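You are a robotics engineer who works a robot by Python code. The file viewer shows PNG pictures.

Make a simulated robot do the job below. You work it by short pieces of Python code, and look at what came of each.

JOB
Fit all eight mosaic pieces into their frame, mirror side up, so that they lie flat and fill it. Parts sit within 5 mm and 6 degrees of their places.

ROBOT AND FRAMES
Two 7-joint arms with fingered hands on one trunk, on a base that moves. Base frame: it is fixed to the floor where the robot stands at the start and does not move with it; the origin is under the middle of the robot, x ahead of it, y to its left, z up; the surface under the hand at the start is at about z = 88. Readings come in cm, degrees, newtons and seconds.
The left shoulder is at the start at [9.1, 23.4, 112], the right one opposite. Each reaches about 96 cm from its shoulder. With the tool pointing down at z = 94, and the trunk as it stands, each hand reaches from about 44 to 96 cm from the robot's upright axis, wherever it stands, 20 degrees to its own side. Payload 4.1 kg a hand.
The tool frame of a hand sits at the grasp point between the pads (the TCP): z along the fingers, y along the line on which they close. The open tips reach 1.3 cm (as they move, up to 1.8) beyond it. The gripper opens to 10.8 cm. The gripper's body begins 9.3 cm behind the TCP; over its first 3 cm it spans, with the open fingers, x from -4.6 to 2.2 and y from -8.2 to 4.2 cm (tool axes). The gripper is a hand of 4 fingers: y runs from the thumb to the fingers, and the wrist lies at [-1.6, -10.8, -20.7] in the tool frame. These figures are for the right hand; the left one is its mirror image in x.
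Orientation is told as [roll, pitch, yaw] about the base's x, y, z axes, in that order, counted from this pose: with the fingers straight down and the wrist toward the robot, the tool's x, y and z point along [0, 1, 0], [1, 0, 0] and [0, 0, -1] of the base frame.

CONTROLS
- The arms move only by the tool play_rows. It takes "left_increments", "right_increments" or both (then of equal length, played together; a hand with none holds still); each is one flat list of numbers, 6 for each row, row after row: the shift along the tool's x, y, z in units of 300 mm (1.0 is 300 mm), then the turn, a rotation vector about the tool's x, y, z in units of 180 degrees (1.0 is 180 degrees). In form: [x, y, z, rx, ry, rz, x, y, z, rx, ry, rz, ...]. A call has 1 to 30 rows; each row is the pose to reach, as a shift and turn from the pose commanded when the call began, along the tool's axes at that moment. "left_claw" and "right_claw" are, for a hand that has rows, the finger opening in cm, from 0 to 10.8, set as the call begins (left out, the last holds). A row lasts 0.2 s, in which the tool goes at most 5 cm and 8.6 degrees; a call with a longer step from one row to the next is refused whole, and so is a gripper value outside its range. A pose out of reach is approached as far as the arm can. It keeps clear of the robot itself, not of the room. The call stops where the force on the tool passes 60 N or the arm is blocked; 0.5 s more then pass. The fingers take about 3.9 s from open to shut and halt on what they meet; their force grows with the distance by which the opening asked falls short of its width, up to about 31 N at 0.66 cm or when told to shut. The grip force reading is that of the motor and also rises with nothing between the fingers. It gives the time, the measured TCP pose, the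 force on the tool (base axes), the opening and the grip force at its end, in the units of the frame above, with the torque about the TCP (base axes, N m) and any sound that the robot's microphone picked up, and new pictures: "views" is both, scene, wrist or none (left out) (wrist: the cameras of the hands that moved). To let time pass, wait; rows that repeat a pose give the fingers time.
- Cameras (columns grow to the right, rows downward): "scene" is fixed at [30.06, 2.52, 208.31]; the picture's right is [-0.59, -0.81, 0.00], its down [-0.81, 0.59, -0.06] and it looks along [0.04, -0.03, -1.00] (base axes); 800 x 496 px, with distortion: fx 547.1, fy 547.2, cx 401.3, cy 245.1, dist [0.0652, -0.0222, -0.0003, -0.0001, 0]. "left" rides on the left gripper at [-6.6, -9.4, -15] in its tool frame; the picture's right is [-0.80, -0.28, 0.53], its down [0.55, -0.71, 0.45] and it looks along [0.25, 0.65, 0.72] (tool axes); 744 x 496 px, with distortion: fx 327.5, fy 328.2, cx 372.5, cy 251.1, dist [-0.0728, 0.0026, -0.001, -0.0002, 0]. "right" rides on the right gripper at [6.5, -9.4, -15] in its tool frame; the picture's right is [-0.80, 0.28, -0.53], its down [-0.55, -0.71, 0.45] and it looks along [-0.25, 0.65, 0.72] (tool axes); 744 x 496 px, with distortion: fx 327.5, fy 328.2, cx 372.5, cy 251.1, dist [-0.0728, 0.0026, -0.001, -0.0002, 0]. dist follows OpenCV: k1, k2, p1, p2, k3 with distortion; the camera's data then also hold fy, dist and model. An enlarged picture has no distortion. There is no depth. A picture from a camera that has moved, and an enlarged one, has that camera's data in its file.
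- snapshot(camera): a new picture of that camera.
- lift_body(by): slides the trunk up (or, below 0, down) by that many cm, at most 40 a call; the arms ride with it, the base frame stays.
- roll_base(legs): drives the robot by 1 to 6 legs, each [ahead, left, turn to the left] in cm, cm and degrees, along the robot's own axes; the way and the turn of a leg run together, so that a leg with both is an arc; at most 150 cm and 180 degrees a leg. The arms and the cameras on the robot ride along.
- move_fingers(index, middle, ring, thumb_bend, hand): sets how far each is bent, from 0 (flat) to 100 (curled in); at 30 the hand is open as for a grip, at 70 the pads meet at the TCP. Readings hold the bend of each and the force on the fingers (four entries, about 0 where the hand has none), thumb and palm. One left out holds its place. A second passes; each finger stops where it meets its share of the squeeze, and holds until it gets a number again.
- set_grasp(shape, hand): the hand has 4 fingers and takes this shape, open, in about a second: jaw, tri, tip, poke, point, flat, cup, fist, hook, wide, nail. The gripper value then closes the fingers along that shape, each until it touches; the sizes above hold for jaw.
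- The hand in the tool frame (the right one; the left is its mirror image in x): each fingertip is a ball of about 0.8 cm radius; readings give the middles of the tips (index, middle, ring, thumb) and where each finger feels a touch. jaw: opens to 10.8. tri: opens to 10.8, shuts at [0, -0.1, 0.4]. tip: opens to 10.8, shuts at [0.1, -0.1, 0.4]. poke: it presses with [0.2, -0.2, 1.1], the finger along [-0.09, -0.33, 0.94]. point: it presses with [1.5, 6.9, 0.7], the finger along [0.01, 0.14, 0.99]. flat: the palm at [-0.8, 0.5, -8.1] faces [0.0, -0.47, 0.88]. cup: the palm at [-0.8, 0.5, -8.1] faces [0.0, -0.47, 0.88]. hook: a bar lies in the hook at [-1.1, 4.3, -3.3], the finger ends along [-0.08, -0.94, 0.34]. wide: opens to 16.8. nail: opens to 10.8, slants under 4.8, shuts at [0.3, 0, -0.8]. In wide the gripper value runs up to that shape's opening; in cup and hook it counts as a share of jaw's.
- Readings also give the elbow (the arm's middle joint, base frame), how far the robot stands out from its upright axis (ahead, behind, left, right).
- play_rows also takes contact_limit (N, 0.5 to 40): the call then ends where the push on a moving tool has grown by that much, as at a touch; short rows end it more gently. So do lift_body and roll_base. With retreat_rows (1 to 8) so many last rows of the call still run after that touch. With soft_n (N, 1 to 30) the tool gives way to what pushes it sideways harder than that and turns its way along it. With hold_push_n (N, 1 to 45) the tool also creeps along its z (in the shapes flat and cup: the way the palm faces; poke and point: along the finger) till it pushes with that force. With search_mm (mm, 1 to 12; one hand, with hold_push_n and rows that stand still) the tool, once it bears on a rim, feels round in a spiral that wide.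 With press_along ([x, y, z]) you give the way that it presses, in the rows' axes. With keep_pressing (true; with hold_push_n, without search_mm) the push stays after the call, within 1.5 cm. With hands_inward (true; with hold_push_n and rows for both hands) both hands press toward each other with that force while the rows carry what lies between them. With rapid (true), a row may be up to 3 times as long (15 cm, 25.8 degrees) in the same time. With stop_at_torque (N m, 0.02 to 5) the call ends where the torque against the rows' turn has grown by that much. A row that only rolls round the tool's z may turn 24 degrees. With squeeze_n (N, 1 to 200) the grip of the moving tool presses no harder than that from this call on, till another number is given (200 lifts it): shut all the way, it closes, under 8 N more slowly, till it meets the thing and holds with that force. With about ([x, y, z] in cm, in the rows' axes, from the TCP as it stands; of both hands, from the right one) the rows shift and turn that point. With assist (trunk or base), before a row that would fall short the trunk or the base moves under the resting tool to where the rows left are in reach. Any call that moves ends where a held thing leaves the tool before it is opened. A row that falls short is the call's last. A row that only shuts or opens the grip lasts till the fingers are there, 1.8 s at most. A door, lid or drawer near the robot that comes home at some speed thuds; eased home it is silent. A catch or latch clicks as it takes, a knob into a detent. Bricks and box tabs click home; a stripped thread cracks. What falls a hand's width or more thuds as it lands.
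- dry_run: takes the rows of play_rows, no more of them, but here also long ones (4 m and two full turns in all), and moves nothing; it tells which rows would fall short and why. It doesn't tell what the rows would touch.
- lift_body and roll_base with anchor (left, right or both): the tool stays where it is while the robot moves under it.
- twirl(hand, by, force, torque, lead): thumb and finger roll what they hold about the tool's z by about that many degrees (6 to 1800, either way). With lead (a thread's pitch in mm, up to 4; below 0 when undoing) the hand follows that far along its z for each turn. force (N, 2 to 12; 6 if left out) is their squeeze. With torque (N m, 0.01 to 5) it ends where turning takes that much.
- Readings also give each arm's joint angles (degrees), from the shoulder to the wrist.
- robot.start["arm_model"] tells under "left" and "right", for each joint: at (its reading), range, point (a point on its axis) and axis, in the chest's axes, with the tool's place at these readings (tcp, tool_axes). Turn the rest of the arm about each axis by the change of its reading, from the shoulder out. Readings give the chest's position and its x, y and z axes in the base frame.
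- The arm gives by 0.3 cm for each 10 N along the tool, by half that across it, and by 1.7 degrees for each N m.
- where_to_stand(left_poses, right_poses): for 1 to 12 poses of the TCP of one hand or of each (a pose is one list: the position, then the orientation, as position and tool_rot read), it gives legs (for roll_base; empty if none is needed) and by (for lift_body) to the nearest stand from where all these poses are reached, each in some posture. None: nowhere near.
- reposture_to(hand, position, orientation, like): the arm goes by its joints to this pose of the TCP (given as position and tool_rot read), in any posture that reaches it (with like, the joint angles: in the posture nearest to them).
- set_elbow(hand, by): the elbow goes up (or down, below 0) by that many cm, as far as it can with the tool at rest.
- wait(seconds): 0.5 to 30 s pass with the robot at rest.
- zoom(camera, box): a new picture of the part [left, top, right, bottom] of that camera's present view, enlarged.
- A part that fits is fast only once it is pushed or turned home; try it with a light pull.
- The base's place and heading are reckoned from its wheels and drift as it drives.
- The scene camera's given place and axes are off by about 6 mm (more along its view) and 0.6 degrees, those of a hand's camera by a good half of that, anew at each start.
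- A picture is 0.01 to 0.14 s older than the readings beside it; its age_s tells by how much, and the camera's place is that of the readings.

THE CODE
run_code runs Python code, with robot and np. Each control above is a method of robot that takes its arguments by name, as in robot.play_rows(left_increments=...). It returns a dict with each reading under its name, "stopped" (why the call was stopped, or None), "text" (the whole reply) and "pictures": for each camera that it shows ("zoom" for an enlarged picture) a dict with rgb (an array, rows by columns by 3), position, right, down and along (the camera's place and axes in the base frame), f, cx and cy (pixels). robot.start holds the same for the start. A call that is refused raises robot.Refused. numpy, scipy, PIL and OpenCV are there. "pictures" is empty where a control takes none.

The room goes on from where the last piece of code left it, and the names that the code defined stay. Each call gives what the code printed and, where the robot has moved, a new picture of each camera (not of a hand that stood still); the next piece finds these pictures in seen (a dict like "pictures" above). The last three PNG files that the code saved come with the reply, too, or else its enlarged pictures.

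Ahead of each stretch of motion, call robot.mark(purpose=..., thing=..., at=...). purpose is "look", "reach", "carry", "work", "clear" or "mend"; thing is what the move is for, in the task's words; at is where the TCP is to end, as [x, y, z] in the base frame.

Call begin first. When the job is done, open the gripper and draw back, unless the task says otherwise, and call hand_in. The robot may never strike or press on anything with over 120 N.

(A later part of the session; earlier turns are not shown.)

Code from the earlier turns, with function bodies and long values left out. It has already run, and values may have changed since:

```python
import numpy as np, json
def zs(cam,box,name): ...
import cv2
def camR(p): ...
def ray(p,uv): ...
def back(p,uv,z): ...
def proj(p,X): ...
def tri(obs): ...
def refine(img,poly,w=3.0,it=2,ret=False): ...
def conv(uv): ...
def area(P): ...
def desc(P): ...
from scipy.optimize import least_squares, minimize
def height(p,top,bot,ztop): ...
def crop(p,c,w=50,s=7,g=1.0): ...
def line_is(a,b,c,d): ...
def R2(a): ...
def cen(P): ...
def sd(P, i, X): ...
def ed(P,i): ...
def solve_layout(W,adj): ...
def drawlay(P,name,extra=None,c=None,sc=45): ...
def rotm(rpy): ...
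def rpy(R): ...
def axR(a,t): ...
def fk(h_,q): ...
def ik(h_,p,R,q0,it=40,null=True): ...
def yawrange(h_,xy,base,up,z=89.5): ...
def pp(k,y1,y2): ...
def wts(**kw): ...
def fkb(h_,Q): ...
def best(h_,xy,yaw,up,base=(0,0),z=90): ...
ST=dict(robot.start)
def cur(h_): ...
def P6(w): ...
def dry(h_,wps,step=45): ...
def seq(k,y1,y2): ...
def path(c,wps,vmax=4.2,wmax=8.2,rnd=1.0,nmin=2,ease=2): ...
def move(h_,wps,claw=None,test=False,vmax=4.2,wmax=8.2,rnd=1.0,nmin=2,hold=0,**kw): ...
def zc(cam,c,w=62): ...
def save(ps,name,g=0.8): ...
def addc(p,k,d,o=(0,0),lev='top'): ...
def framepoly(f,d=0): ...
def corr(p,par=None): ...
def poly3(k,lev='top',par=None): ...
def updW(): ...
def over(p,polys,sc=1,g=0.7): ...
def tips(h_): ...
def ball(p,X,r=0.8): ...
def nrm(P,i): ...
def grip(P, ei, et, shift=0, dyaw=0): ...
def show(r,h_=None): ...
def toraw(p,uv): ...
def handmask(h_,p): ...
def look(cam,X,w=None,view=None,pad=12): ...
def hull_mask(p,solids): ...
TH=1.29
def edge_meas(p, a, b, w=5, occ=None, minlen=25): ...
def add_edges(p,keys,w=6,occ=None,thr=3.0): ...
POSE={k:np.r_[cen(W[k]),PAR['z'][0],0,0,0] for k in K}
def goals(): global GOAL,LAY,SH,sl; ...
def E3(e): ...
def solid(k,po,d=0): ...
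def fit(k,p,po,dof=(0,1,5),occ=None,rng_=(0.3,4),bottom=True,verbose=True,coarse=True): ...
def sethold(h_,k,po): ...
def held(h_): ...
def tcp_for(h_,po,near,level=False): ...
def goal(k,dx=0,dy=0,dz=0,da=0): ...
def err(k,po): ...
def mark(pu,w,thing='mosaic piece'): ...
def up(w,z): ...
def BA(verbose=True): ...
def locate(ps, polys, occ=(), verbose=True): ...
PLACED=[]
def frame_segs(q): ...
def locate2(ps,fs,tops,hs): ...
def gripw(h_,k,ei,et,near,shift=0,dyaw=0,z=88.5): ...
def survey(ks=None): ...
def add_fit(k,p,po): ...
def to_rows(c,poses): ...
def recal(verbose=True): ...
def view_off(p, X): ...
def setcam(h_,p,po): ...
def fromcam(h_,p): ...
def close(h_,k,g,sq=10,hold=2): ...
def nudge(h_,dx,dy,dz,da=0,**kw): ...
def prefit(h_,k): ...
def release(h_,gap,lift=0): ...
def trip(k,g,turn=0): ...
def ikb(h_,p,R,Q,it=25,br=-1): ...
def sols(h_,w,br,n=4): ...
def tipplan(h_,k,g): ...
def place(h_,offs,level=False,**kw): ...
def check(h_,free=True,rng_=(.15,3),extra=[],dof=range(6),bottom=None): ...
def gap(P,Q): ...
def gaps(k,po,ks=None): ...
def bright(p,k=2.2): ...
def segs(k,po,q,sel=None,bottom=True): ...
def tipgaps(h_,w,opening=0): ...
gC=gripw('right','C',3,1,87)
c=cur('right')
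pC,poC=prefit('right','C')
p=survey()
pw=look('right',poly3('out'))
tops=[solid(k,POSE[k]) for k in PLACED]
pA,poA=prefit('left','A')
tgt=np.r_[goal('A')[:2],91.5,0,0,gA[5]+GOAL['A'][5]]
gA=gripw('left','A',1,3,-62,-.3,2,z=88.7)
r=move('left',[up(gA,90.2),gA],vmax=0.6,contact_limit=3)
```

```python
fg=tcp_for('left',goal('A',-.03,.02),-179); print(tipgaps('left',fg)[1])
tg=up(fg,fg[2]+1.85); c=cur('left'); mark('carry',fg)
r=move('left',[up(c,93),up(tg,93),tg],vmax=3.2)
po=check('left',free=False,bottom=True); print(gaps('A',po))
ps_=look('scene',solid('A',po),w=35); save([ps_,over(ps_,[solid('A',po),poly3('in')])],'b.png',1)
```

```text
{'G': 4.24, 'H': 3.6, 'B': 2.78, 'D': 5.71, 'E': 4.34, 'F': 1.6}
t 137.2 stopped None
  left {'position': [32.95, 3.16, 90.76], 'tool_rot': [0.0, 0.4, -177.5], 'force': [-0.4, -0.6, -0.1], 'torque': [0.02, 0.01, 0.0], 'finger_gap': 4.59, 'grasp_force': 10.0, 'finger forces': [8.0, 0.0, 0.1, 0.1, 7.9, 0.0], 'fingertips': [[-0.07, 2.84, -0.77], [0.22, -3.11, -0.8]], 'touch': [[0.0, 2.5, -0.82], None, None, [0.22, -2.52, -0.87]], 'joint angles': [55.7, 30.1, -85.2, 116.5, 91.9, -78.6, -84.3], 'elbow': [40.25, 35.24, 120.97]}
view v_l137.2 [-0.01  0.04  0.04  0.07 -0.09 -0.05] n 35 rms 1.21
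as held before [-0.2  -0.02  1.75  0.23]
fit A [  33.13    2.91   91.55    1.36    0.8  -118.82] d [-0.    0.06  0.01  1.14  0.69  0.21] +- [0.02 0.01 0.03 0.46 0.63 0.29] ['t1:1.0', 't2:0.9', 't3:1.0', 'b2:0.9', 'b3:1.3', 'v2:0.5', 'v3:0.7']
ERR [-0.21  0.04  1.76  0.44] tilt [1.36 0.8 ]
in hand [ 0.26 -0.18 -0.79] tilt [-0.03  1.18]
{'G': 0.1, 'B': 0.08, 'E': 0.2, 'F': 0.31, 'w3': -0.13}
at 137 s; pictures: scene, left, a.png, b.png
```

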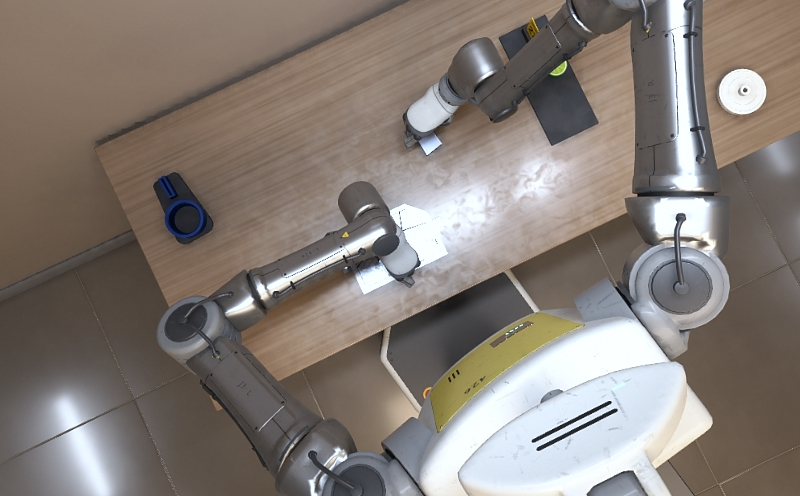

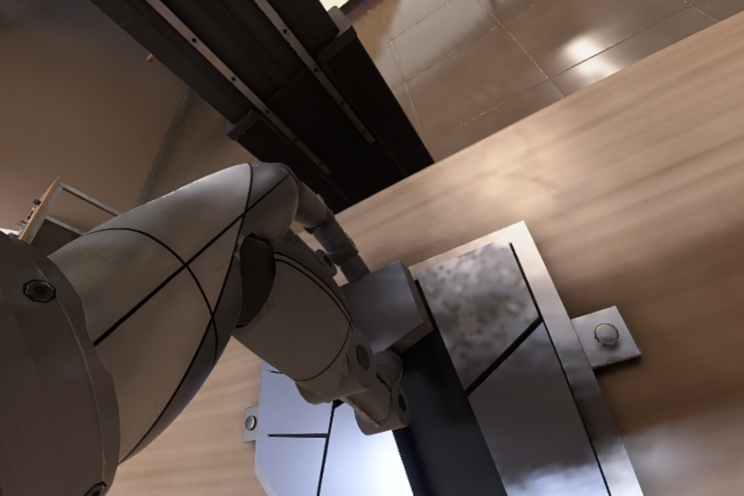

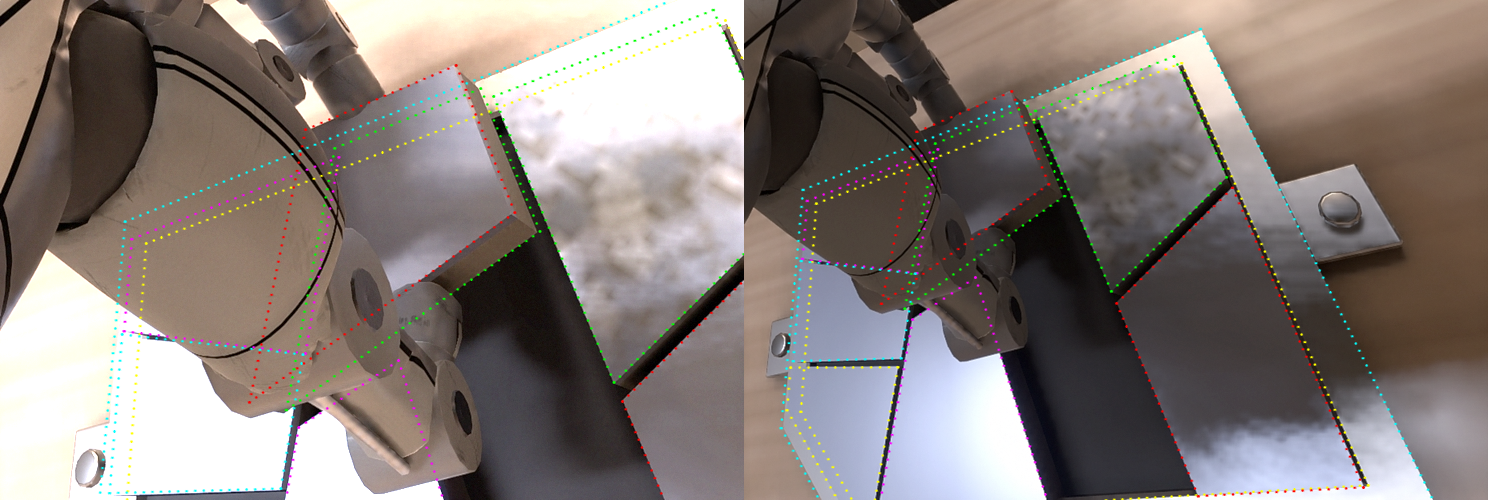

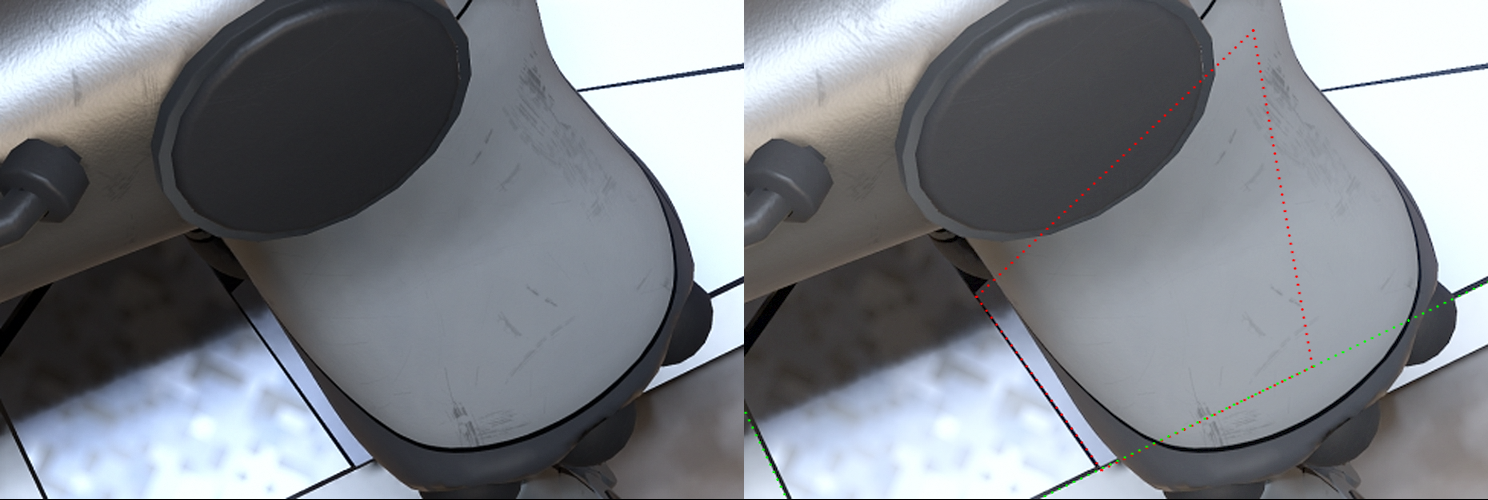

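```python
r=place('left',[(-.07,.05,1.5),(-.05,.05,.75)],vmax=.3)
def scene_check(k,po):
    ps_=look('scene',solid(k,po),w=35); save([ps_,over(ps_,[solid(k,po),poly3('in')])],'b.png',1)
po=check('left',free=False); print(gaps('A',po)); scene_check('A',po)
```

```text
t 139.4 stopped None
  left {'position': [33.18, 3.29, 89.63], 'tool_rot': [0.3, -0.1, -178.3], 'force': [-0.1, 0.0, -0.7], 'torque': [0.01, 0.05, -0.02], 'finger_gap': 4.26, 'grasp_force': 10.1, 'finger forces': [7.4, 0.1, 0.0, 0.0, 7.4, 0.0], 'fingertips': [[-0.01, 2.88, -0.75], [0.22, -3.11, -0.8]], 'touch': [[0.09, 2.41, -0.73], None, None, [0.25, -2.48, -0.82]], 'joint angles': [55.0, 29.7, -85.7, 114.5, 91.9, -78.6, -86.9], 'elbow': [40.24, 35.31, 120.18]}
view v_l139.4 [ 0.06 -0.    0.09  0.08 -0.09 -0.07] n 34 rms 1.17
as held before [-0.    0.2   0.6  -0.28]
fit A [  33.41    3.07   90.39   -0.76    0.9  -119.95] d [ 0.04  0.04  0.   -1.74  0.69 -0.41] +- [0.02 0.02 0.03 0.46 0.74 0.28] ['t1:0.4', 't2:0.2', 't3:0.2']
ERR [ 0.03  0.25  0.6  -0.69] tilt [-0.76  0.9 ]
in hand [ 0.23 -0.22 -0.76] tilt [ 1.46 -0.07]
{'G': 0.34, 'B': -0.07, 'E': 0.38, 'F': 0.1, 'w3': 0.1}
at 139 s; pictures: scene, left, a.png, b.png
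```

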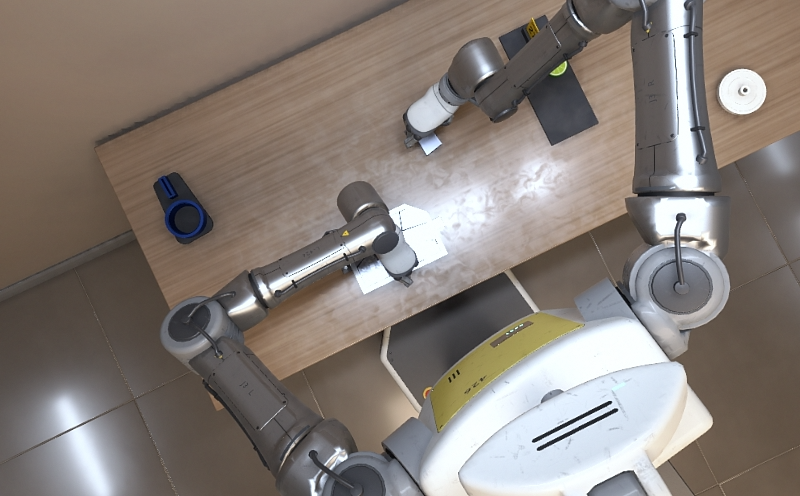

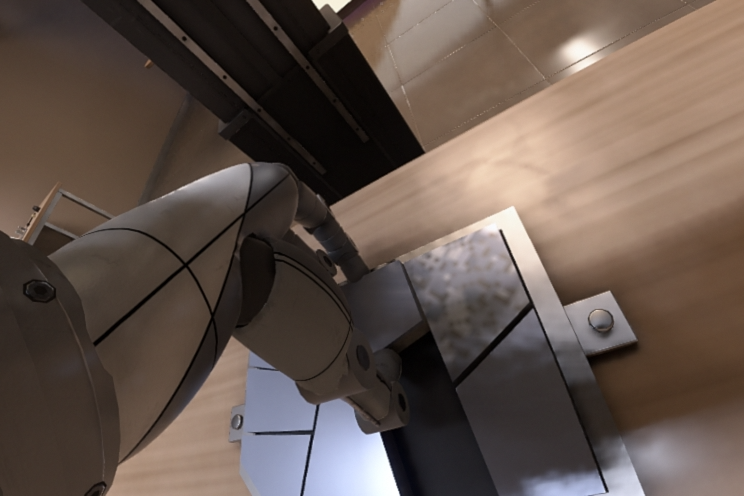

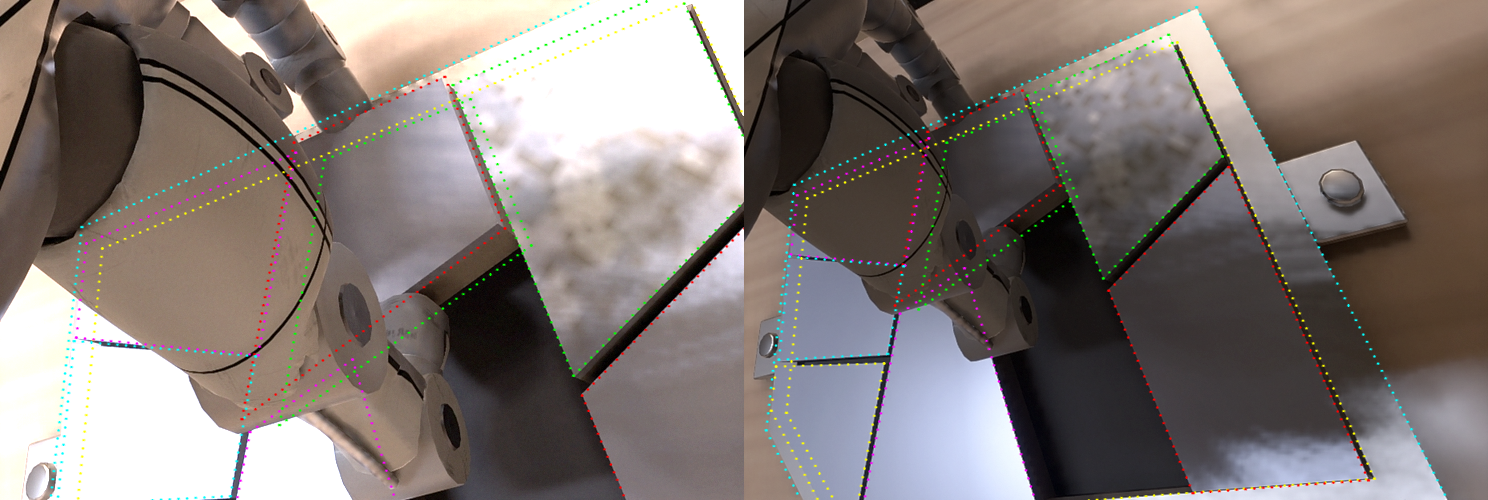

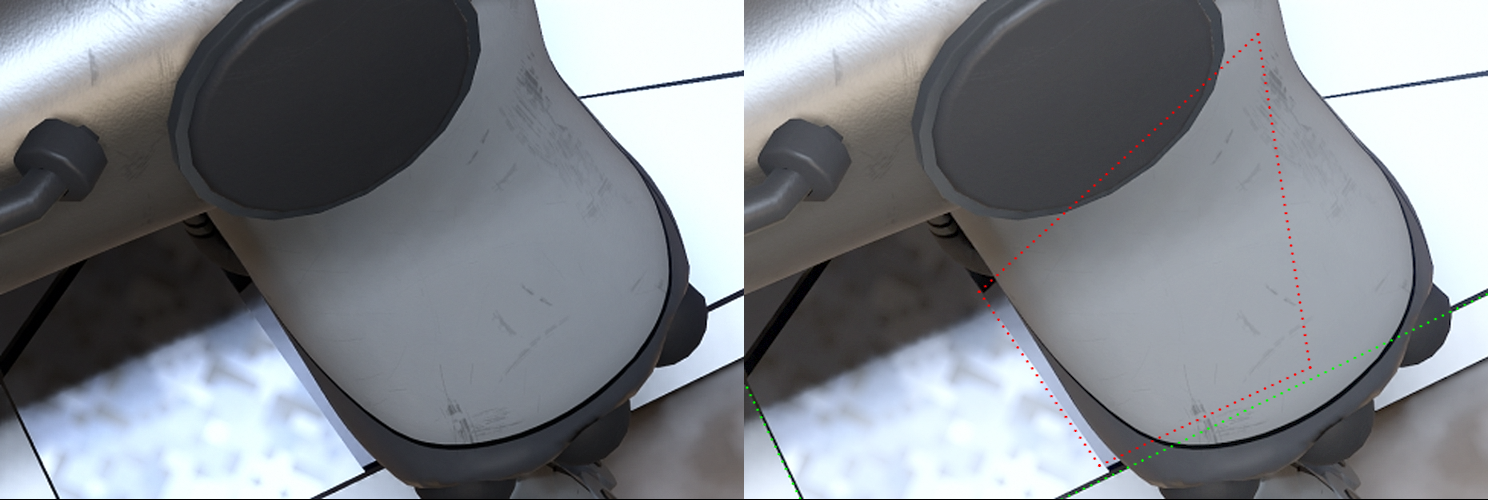

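```python
r=nudge('left',-.09,-.08,-.42,.4,contact_limit=3)
po=check('left',free=False); print(gaps('A',po)); scene_check('A',po)
```

```text
t 140.8 stopped None
  left {'position': [32.9, 3.28, 89.2], 'tool_rot': [0.2, -0.2, -177.8], 'force': [0.5, 0.5, 1.7], 'torque': [-0.03, 0.08, -0.02], 'finger_gap': 4.3, 'grasp_force': 9.8, 'finger forces': [10.2, 0.0, 0.1, 0.0, 7.7, 0.0], 'fingertips': [[-0.01, 2.88, -0.75], [0.22, -3.11, -0.8]], 'touch': [[-0.16, 2.38, -0.58], None, None, [0.21, -2.51, -0.78]], 'joint angles': [54.7, 29.6, -85.8, 114.1, 91.7, -78.3, -86.8], 'elbow': [40.11, 35.17, 120.28]}
view v_l140.8 [ 0.13 -0.02  0.07  0.09 -0.14 -0.15] n 33 rms 1.33
as held before [-0.03  0.19  0.25 -0.11]
fit A [  33.35    3.11   90.04   -0.74    1.78 -119.02] d [ 0.01  0.09 -0.    0.22  0.87  0.35] +- [0.02 0.02 0.03 0.46 0.55 0.27] ['t1:0.3', 't2:0.1', 't3:0.1']
ERR [-0.04  0.28  0.25  0.24] tilt [-0.74  1.78]
in hand [ 0.19 -0.44 -0.84] tilt [2.1  0.49]
{'G': 0.39, 'B': -0.11, 'E': 0.47, 'F': 0.08, 'w3': 0.05}
at 141 s; pictures: scene, left, a.png, b.png
```

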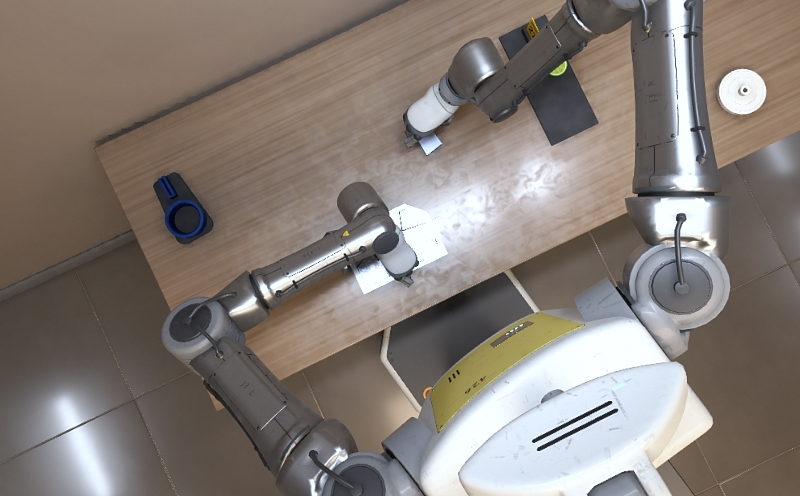

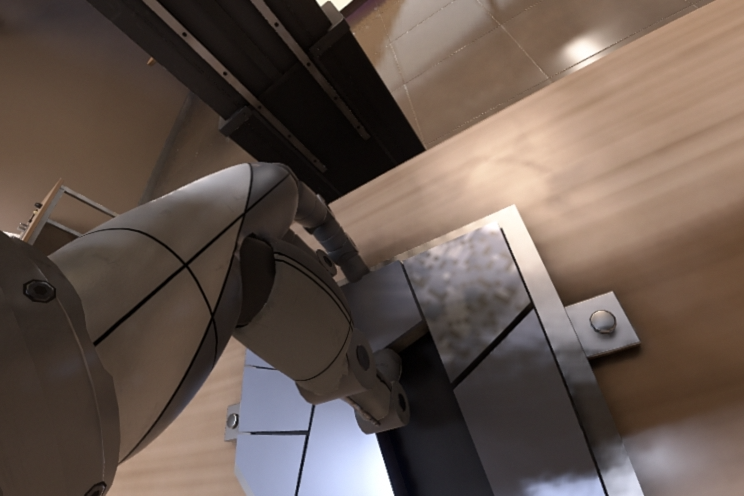

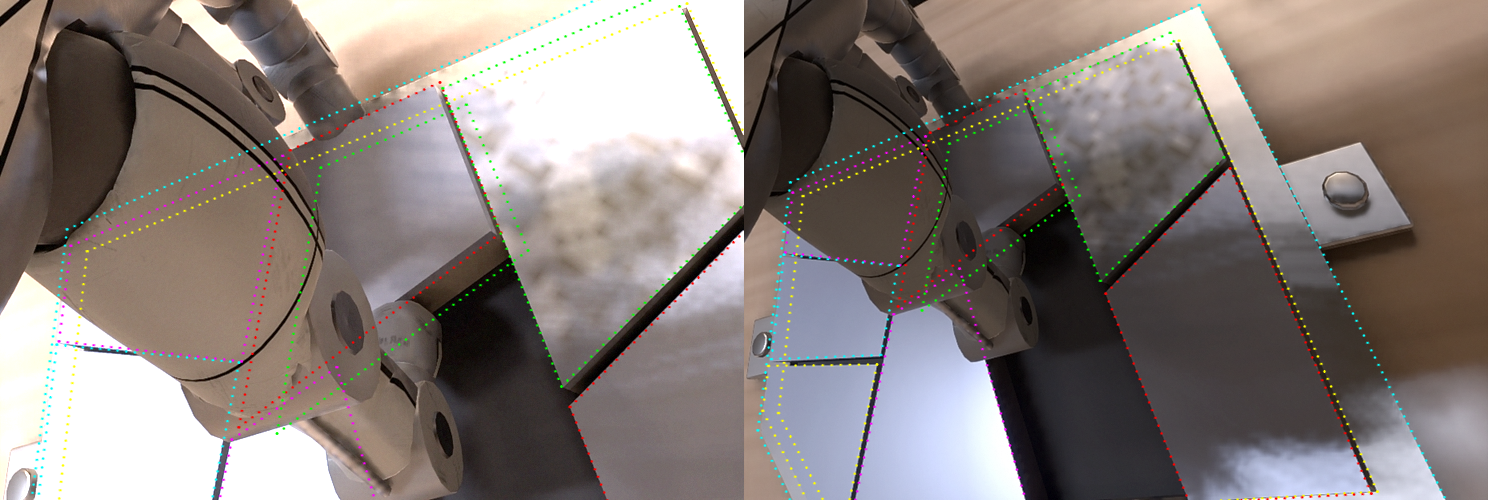

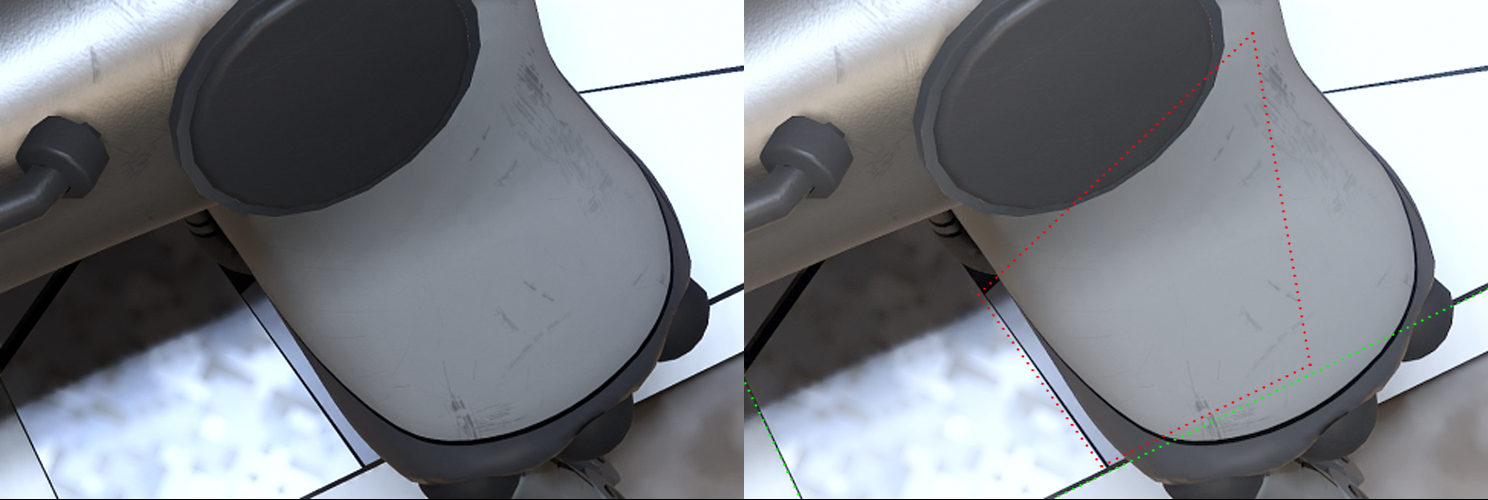

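```python
release('left',5.3,0.22); POSE['A']=goal('A',-.06,.1)
c=cur('left'); park=np.array([48,32,100,0,0,-95.]); mark('clear',park)
r=move('left',[up(c,94),park],vmax=3.0)
p=survey(); pl=look('left',poly3('out')); tops=[solid(k,POSE[k]) for k in PLACED]
save([p,over(p,tops),pl,look('right',poly3('out'))],'a.png',1)
for o_ in [(0,0,0,0),(0,.05,0,0),(-.05,.04,0,-.3)]: print(o_,gaps('C',goal('C',*o_)))
```

```text
t 141.6 stopped None
  left {'position': [33.07, 3.16, 89.36], 'tool_rot': [0.2, -0.1, -177.8], 'force': [-0.2, 0.3, 0.6], 'torque': [0.01, -0.01, -0.03], 'finger_gap': 4.98, 'grasp_force': 0.1, 'finger forces': [0.0, 0.0, 0.1, 0.1, 0.1, 0.0], 'fingertips': [[-0.01, 3.05, -0.68], [0.22, -3.32, -0.82]], 'joint angles': [54.8, 29.5, -85.7, 114.3, 91.6, -78.3, -86.5], 'elbow': [40.11, 35.17, 120.28]}
t 145.7 stopped None
  left {'position': [48.12, 32.0, 100.1], 'tool_rot': [-0.2, 0.2, -95.1], 'force': [-0.2, 0.6, 0.0], 'torque': [0.01, 0.04, 0.02], 'finger_gap': 5.42, 'grasp_force': 0.1, 'finger forces': [0.0, 0.0, 0.1, 0.0, 0.1, 0.0], 'fingertips': [[-0.01, 3.51, -0.47], [0.24, -3.52, -0.6]], 'joint angles': [43.3, 79.1, -62.6, 115.4, 111.6, -51.3, -65.2], 'elbow': [23.46, 59.08, 135.06]}
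fit G [31.4  -2.7  89.79  0.    0.    3.55] d [-0.01 -0.04  0.    0.    0.    0.03] +- [0.01 0.02 0.18] ['t0:0.4', 't1:2.1', 't2:0.4', 't3:1.1']
    G ERR [-0.09 -0.04  0.    0.16]
fit H [ 40.38   8.17  89.79   0.     0.   170.17] d [-0.   -0.    0.    0.    0.    0.04] +- [0.02 0.01 0.2 ] ['t0:0.2', 't1:0.7', 't2:0.5', 't3:0.8']
    H ERR [0.13 0.09 0.   0.09]
fit B [ 34.36   8.45  89.79   0.     0.   144.23] d [0.01 0.04 0.   0.   0.   0.03] +- [0.01 0.01 0.17] ['t0:0.5', 't1:0.2', 't2:0.5', 't3:0.1']
    B ERR [-0.1   0.09  0.   -0.02]
fit D [38.3  -5.12 89.79  0.    0.    5.19] d [ 0.   -0.    0.    0.    0.    0.03] +- [0.02 0.02 0.34] ['t0:0.1', 't1:1.2', 't2:0.5', 't3:0.9', 't4:0.9']
    D ERR [-0.02 -0.14  0.    0.2 ]
fit E [34.71 -4.38 89.79  0.    0.    3.93] d [-0.    0.    0.    0.    0.   -0.02] +- [0.02 0.01 0.33] ['t0:1.8', 't1:0.3', 't2:2.0', 't3:0.3']
    E ERR [-0.15 -0.03  0.    0.63]
fit F [ 39.26  -0.34  89.79   0.     0.   -74.29] d [ 0.04 -0.01  0.    0.    0.   -0.03] +- [0.02 0.01 0.25] ['t0:0.5', 't1:0.9', 't2:0.8', 't3:1.9']
    F ERR [ 0.08  0.    0.   -0.72]
fit A [  33.28    2.81   89.79    0.      0.   -119.15] d [-0.01 -0.13  0.    0.    0.    0.1 ] +- [0.01 0.01 0.16] ['t0:0.3', 't1:0.2', 't2:0.0', 't3:0.2']
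    A ERR [-0.04 -0.03  0.    0.1 ]
(0, 0, 0, 0) {'H': 0.18, 'B': 0.22, 'F': 0.09, 'A': 0.15, 'w0': 0.09}
(0, 0.05, 0, 0) {'H': 0.13, 'B': 0.17, 'F': 0.14, 'A': 0.17, 'w0': 0.09}
(-0.05, 0.04, 0, -0.3) {'H': 0.13, 'B': 0.15, 'F': 0.16, 'A': 0.11, 'w0': 0.13}
at 146 s; pictures: scene, left, a.png
```

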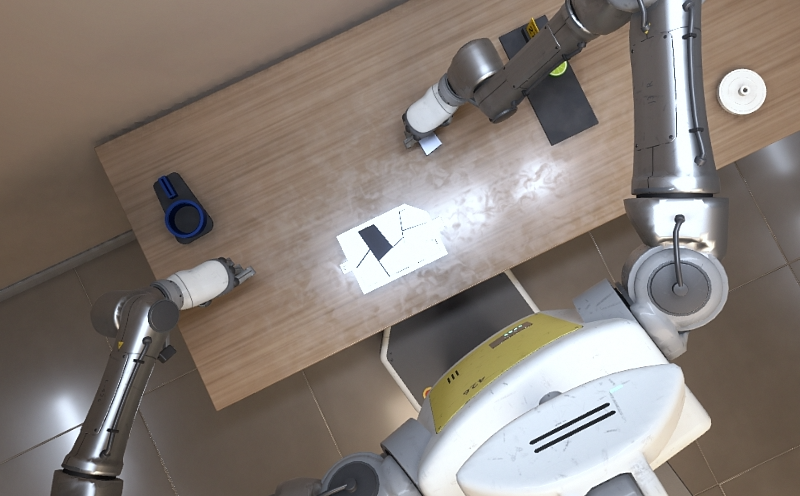

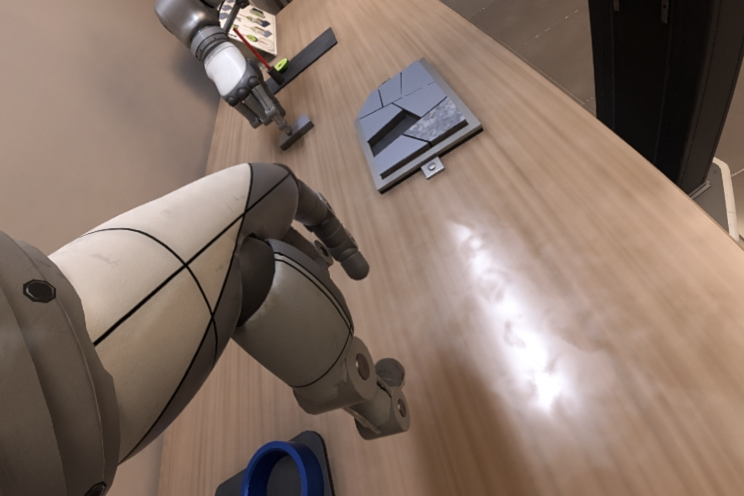

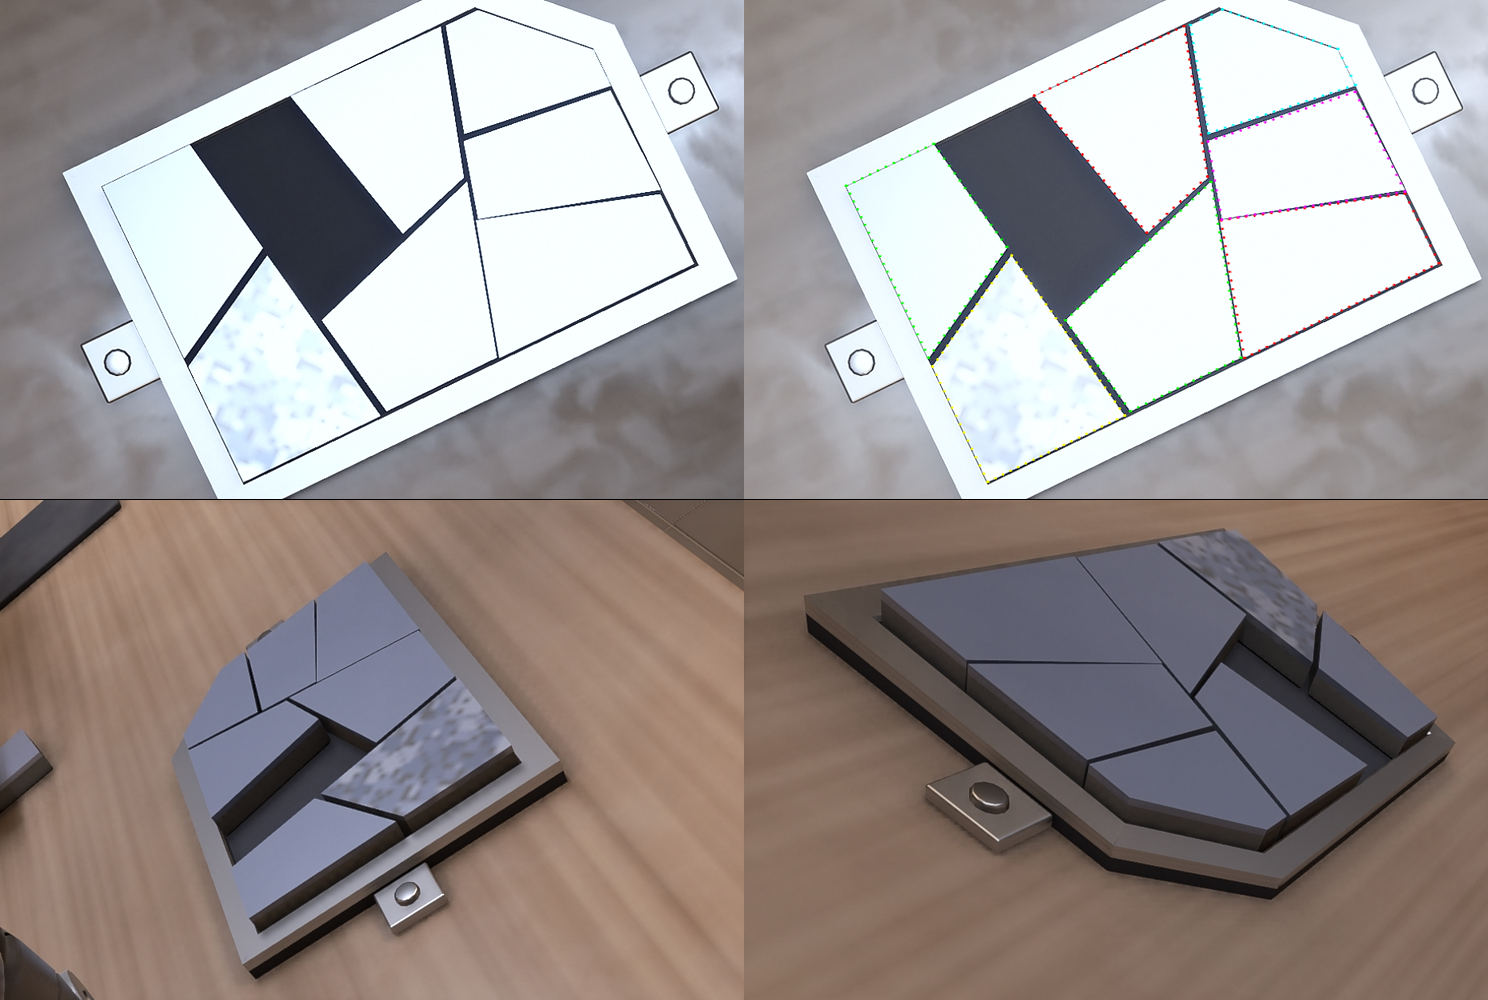

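```python
pC,poC=prefit('right','C'); POSE['C']=poC+[-.02,-.04,.08,0,0,0]
gC=gripw('right','C',3,1,87,shift=.15,z=89.62); mark('reach',gC)
tgt=np.r_[goal('C')[:2],91.5,0,0,gC[5]+GOAL['C'][5]]
t=dry('right',[gC,up(gC,94),up((gC+tgt)/2,94),up(tgt,94),up(tgt,90)],step=6)[1].split('\n')[0]; print(t); assert t.startswith('every')
r=move('right',[up(gC,90.6),gC],claw=4.9,vmax=0.5,contact_limit=3)
pC,poC=prefit('right','C'); tipplan('right','C',cur('right'))
save([over(pC,[solid('C',poC),solid('C',poC,TH-.1)]),look('left',solid('C',poC))],'a.png',.85)
```

```text
fit C [ 51.36 -18.43  89.3    0.     0.    -0.01] d [ 0.13  0.06  0.    0.    0.   -0.01] +- [0.01 0.01 0.14] ['t1:0.3', 't2:0.2', 't3:1.5', 'b1:1.7', 'b2:0.3', 'v2:0.1', 'v3:0.1']
fit C [ 51.32 -18.51  89.48   0.     0.    -0.06] d [-0.04 -0.09  0.18  0.    0.   -0.06] +- [0.01 0.03 0.05 0.12] ['t1:0.3', 't2:0.2', 't3:0.3', 'b1:1.6', 'b2:0.3', 'v2:0.0', 'v3:0.1']
C width 3.9 yaw 85.2
every row is in reach
t 148.1 stopped None
  right {'position': [51.41, -18.54, 89.37], 'tool_rot': [0.3, 0.2, 85.5], 'force': [-0.7, 0.2, 1.0], 'torque': [0.08, 0.01, 0.03], 'finger_gap': 4.86, 'grasp_force': 0.0, 'finger forces': [1.4, 0.0, 0.1, 0.1, 0.0, 0.0], 'fingertips': [[0.01, 3.18, 0.45], [-0.31, -3.3, 0.2]], 'touch': [[0.3, 3.53, 1.27], None, None, None], 'joint angles': [82.7, 51.0, -134.5, 108.5, 71.3, 6.5, -5.9], 'elbow': [41.72, -43.8, 139.75]}
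fit C [ 51.24 -18.56  89.38   0.     0.    -0.05] d [-0.1  -0.09  0.    0.    0.   -0.05] +- [0.01 0.01 0.14] ['t1:0.3', 't2:0.2', 't3:0.5', 'b1:1.6', 'b2:0.5', 'v2:0.1', 'v3:0.0']
fit C [ 51.23 -18.6   89.45   0.     0.    -0.08] d [-0.02 -0.04  0.07  0.    0.   -0.02] +- [0.01 0.03 0.05 0.14] ['t1:0.7', 't2:0.3', 't3:0.2', 'b1:1.4', 'b2:0.4', 'v2:0.0', 'v3:0.1']
tip [ 51.65 -15.37  88.91] edge 3 dist [1.22] along 3.74 of 7.63
tip [ 51.46 -21.85  89.18] edge 1 dist [1.39] along 3.0 of 6.44
at 148 s; pictures: scene, right, a.png
```

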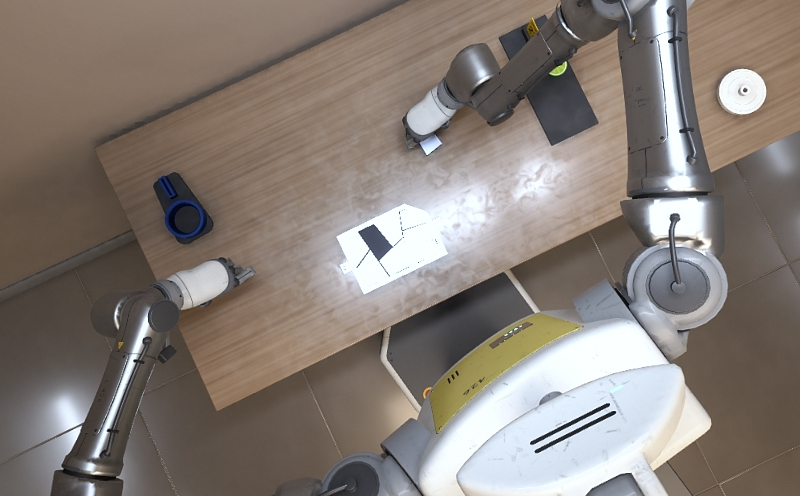

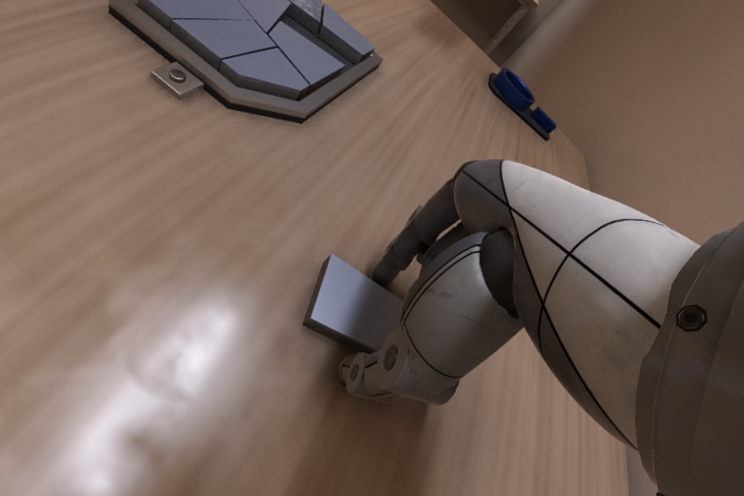

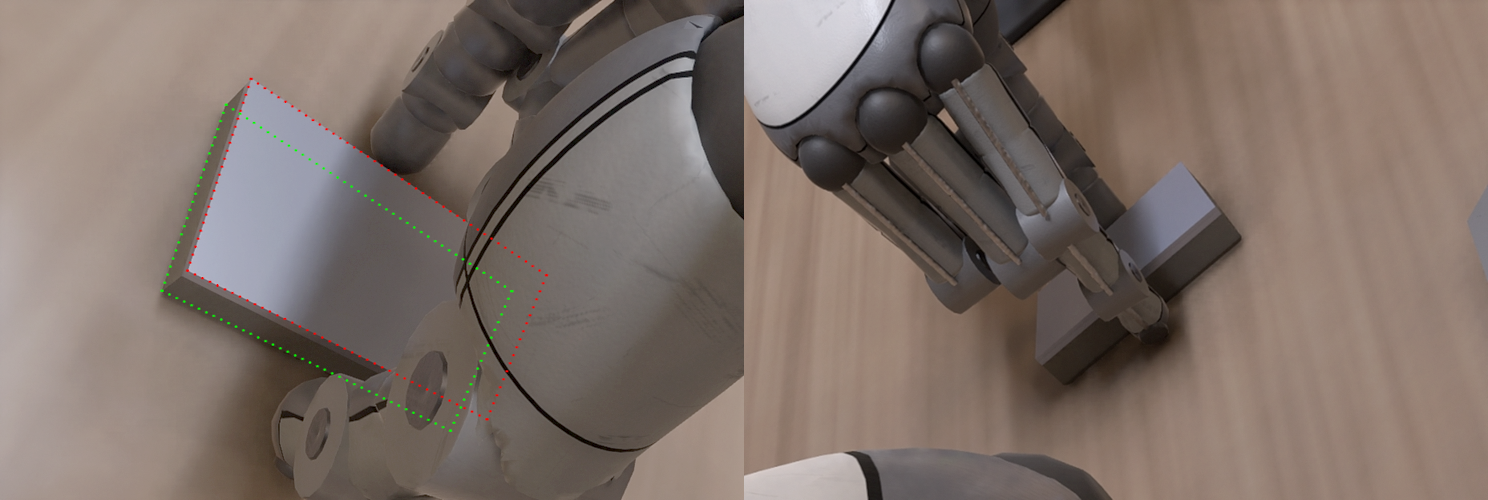

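```python
POSE['C']=poC; c=cur('right')
close('right','C',np.r_[c[0]-.03,c[1]+.08,c[2]+.33,0,-2,c[5]])
```

```text
t 149.4 stopped None
  right {'position': [51.27, -18.5, 89.69], 'tool_rot': [-0.3, -1.9, 85.5], 'force': [-0.1, 0.4, -1.0], 'mean force': [0.12, 0.03, 0.25], 'torque': [0.0, -0.01, 0.01], 'finger_gap': 3.6, 'grasp_force': 10.3, 'finger forces': [8.4, 0.1, 0.1, 0.1, 8.3, 0.0], 'fingertips': [[0.11, 2.44, 0.38], [-0.26, -2.58, 0.23]], 'touch': [[0.06, 1.89, 0.38], None, None, [-0.12, -1.91, 0.29]], 'joint angles': [82.2, 52.1, -134.3, 108.8, 70.8, 8.4, -6.7], 'elbow': [41.01, -44.66, 139.65]}
fit C [ 51.12 -18.53  89.38   0.     0.     1.07] d [-0.13  0.03  0.    0.    0.    1.13] +- [0.01 0.01 0.2 ] ['t1:2.0', 't2:0.6', 't3:2.7', 'b1:0.3', 'b2:0.3', 'v2:0.8', 'v3:0.4']
in hand [ 0.15 -0.05  0.31] tilt [-0.3  1.9]
at 149 s; pictures: scene, right, g.png
```

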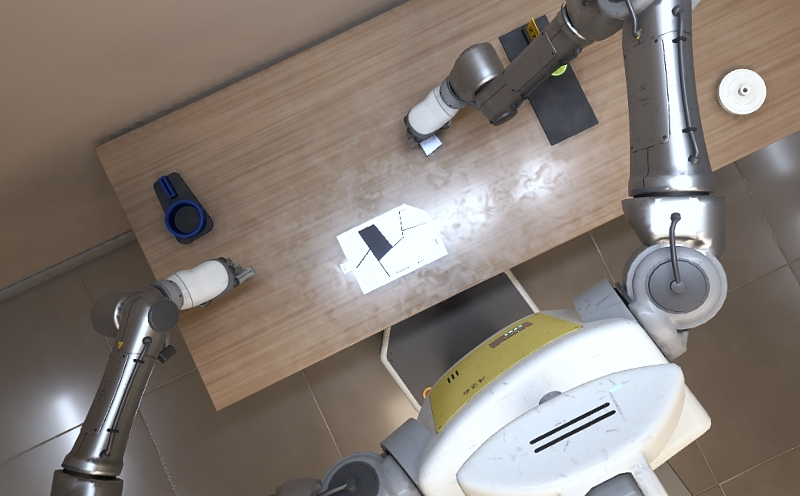

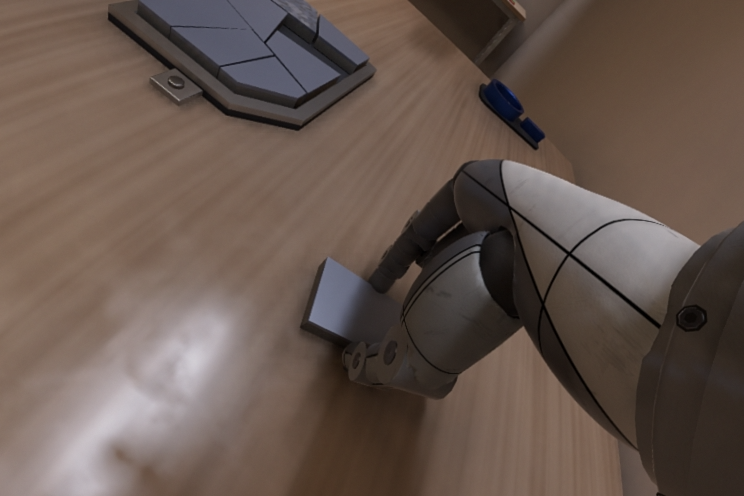

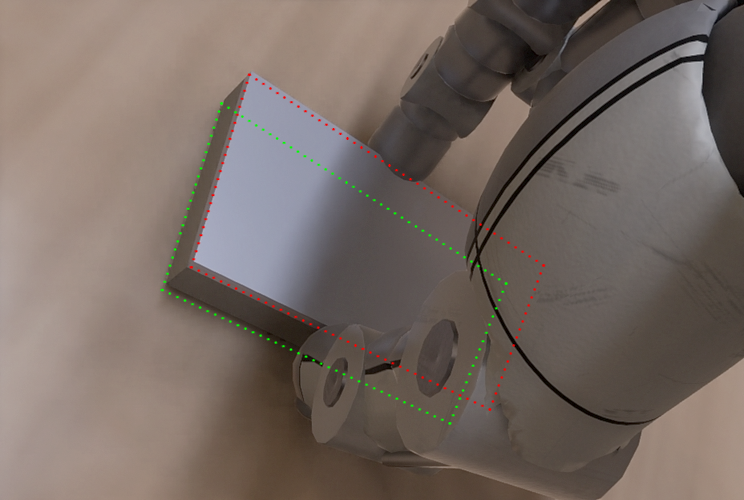

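```python
def multifit(k,ps,po,occs=None,ws=(5,3),bottom=True,skip=()):
    po=np.array(po,float); po0=po.copy()
    for w in ws:
        M=[]
        for n,p in enumerate(ps):
            q=corr(p); S,sel=segs(k,po,q,None,bottom and p['cam']!='scene'); U=proj(q,S.reshape(-1,3)).reshape(-1,2,2)
            for j in range(len(U)):
                if (n,)+sel[j] in skip: continue
                e=edge_meas(p,*U[j],w if p['cam']!='scene' else 3,None if occs is None else occs[n])
                if e and e[1]>2.5: M.append((n,q,sel[j],e))
        def f(x): return np.concatenate([sd(proj(q,segs(k,x,q,[s_])[0][0]),0,e[0])*min(1,np.sqrt(e[2]/100))*(1 if s_[0]=='t' else .5) for n,q,s_,e in M]+[(x-po0)/[.5,.5,.5,4,4,4]*.5])
        s=least_squares(f,po,loss='soft_l1'); po=s.x
    print('multi',po,'d',po-po0,'+-',np.sqrt(np.diag(np.linalg.pinv(s.jac.T@s.jac)))*.6,[f"{n}{s_[0]}{s_[1]}:{abs(s.fun[2*i:2*i+2]).max():.1f}" for i,(n,q,s_,e) in enumerate(M)]); return po
def other_mask(p,h_):
    c=cur(h_); R=rotm(c[3:]); q=corr(p); m=np.zeros(p['rgb'].shape[:2],np.uint8); F_=np.array(ST[h_+'_fingertips'])
    for a,b,r_ in [(F_[0],F_[0]+[.3,1.6,-3.5],1.25),(F_[0]+[.3,1.6,-3.5],[.8,4,-8],1.35),(F_[3],F_[3]+[-.2,-1.5,-3.5],1.3),(F_[3]+[-.2,-1.5,-3.5],[-1,-4,-9],2.0),([-2,2.5,-4.5],[-2,3,-9],2.6),([-1.3,0,-9],[-1.6,-10.8,-20.7],3.7)]:
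        for t in np.linspace(0,1,12):
            X=c[:3]+R@(np.array(a)*(1-t)+np.array(b)*t); u=proj(q,X)[0]; cv2.circle(m,(int(u[0]),int(u[1])),int(r_*p['f']/((X-q['position'])@q['along'])),1,-1)
    return m
tops=[solid(k,POSE[k]) for k in PLACED]
for cam in ('left','right'):
    pw=look(cam,poly3('out')); locate2([pw],frame_segs(corr(pw)),tops,None)
pe=held('right'); pr_=look('right',solid('C',pe),pad=25); pl_=look('left',solid('C',pe)); ps_=look('scene',solid('C',pe),w=66)
pe=fromcam('right',pr_); po=fit('C',pr_,pe,dof=range(6),rng_=(1,3),coarse=False)
po=multifit('C',[pr_,pl_,ps_],po,[None,other_mask(pl_,'right'),other_mask(ps_,'right')])
save([over(x,[solid('C',po),solid('C',po,TH-.1)]) for x in (pr_,pl_,ps_)],'a.png',1)
c=cur('right'); print('in tool',rotm(c[3:]).T@(po[:3]+view_off(pr_,po[:3])-c[:3]))
```

```text
view v_l149.4 [-0.02  0.06 -0.07 -0.07  0.07  0.11] n 30 rms 0.75
view v_r149.4 [-0.04  0.13  0.01 -0.01 -0.06  0.07] n 27 rms 1.01
fit C [ 51.08 -18.73  89.46   1.96   0.43   1.39] d [-0.05 -0.09  0.19  1.98  0.35  0.34] +- [0.02 0.05 0.08 0.54 0.4  0.24] ['t1:0.3', 't2:0.4', 't3:0.3', 'b1:0.1', 'b2:0.3', 'v2:0.8', 'v3:0.4']
multi [ 51.16 -18.58  89.23   2.86   0.03   1.42] d [ 0.07  0.15 -0.23  0.9  -0.4   0.03] +- [0.01 0.01 0.01 0.35 0.23 0.16] ['0t1:1.0', '0t2:0.7', '0t3:1.2', '0b1:1.0', '0b2:0.7', '0v2:0.5', '0v3:0.3', '1t0:1.3', '1t1:0.8', '1t2:0.9', '1v0:0.4', '1v3:0.4', '2t1:1.2', '2t2:0.2']
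in tool [0.13 0.   0.36]
at 149 s; pictures: a.png
```

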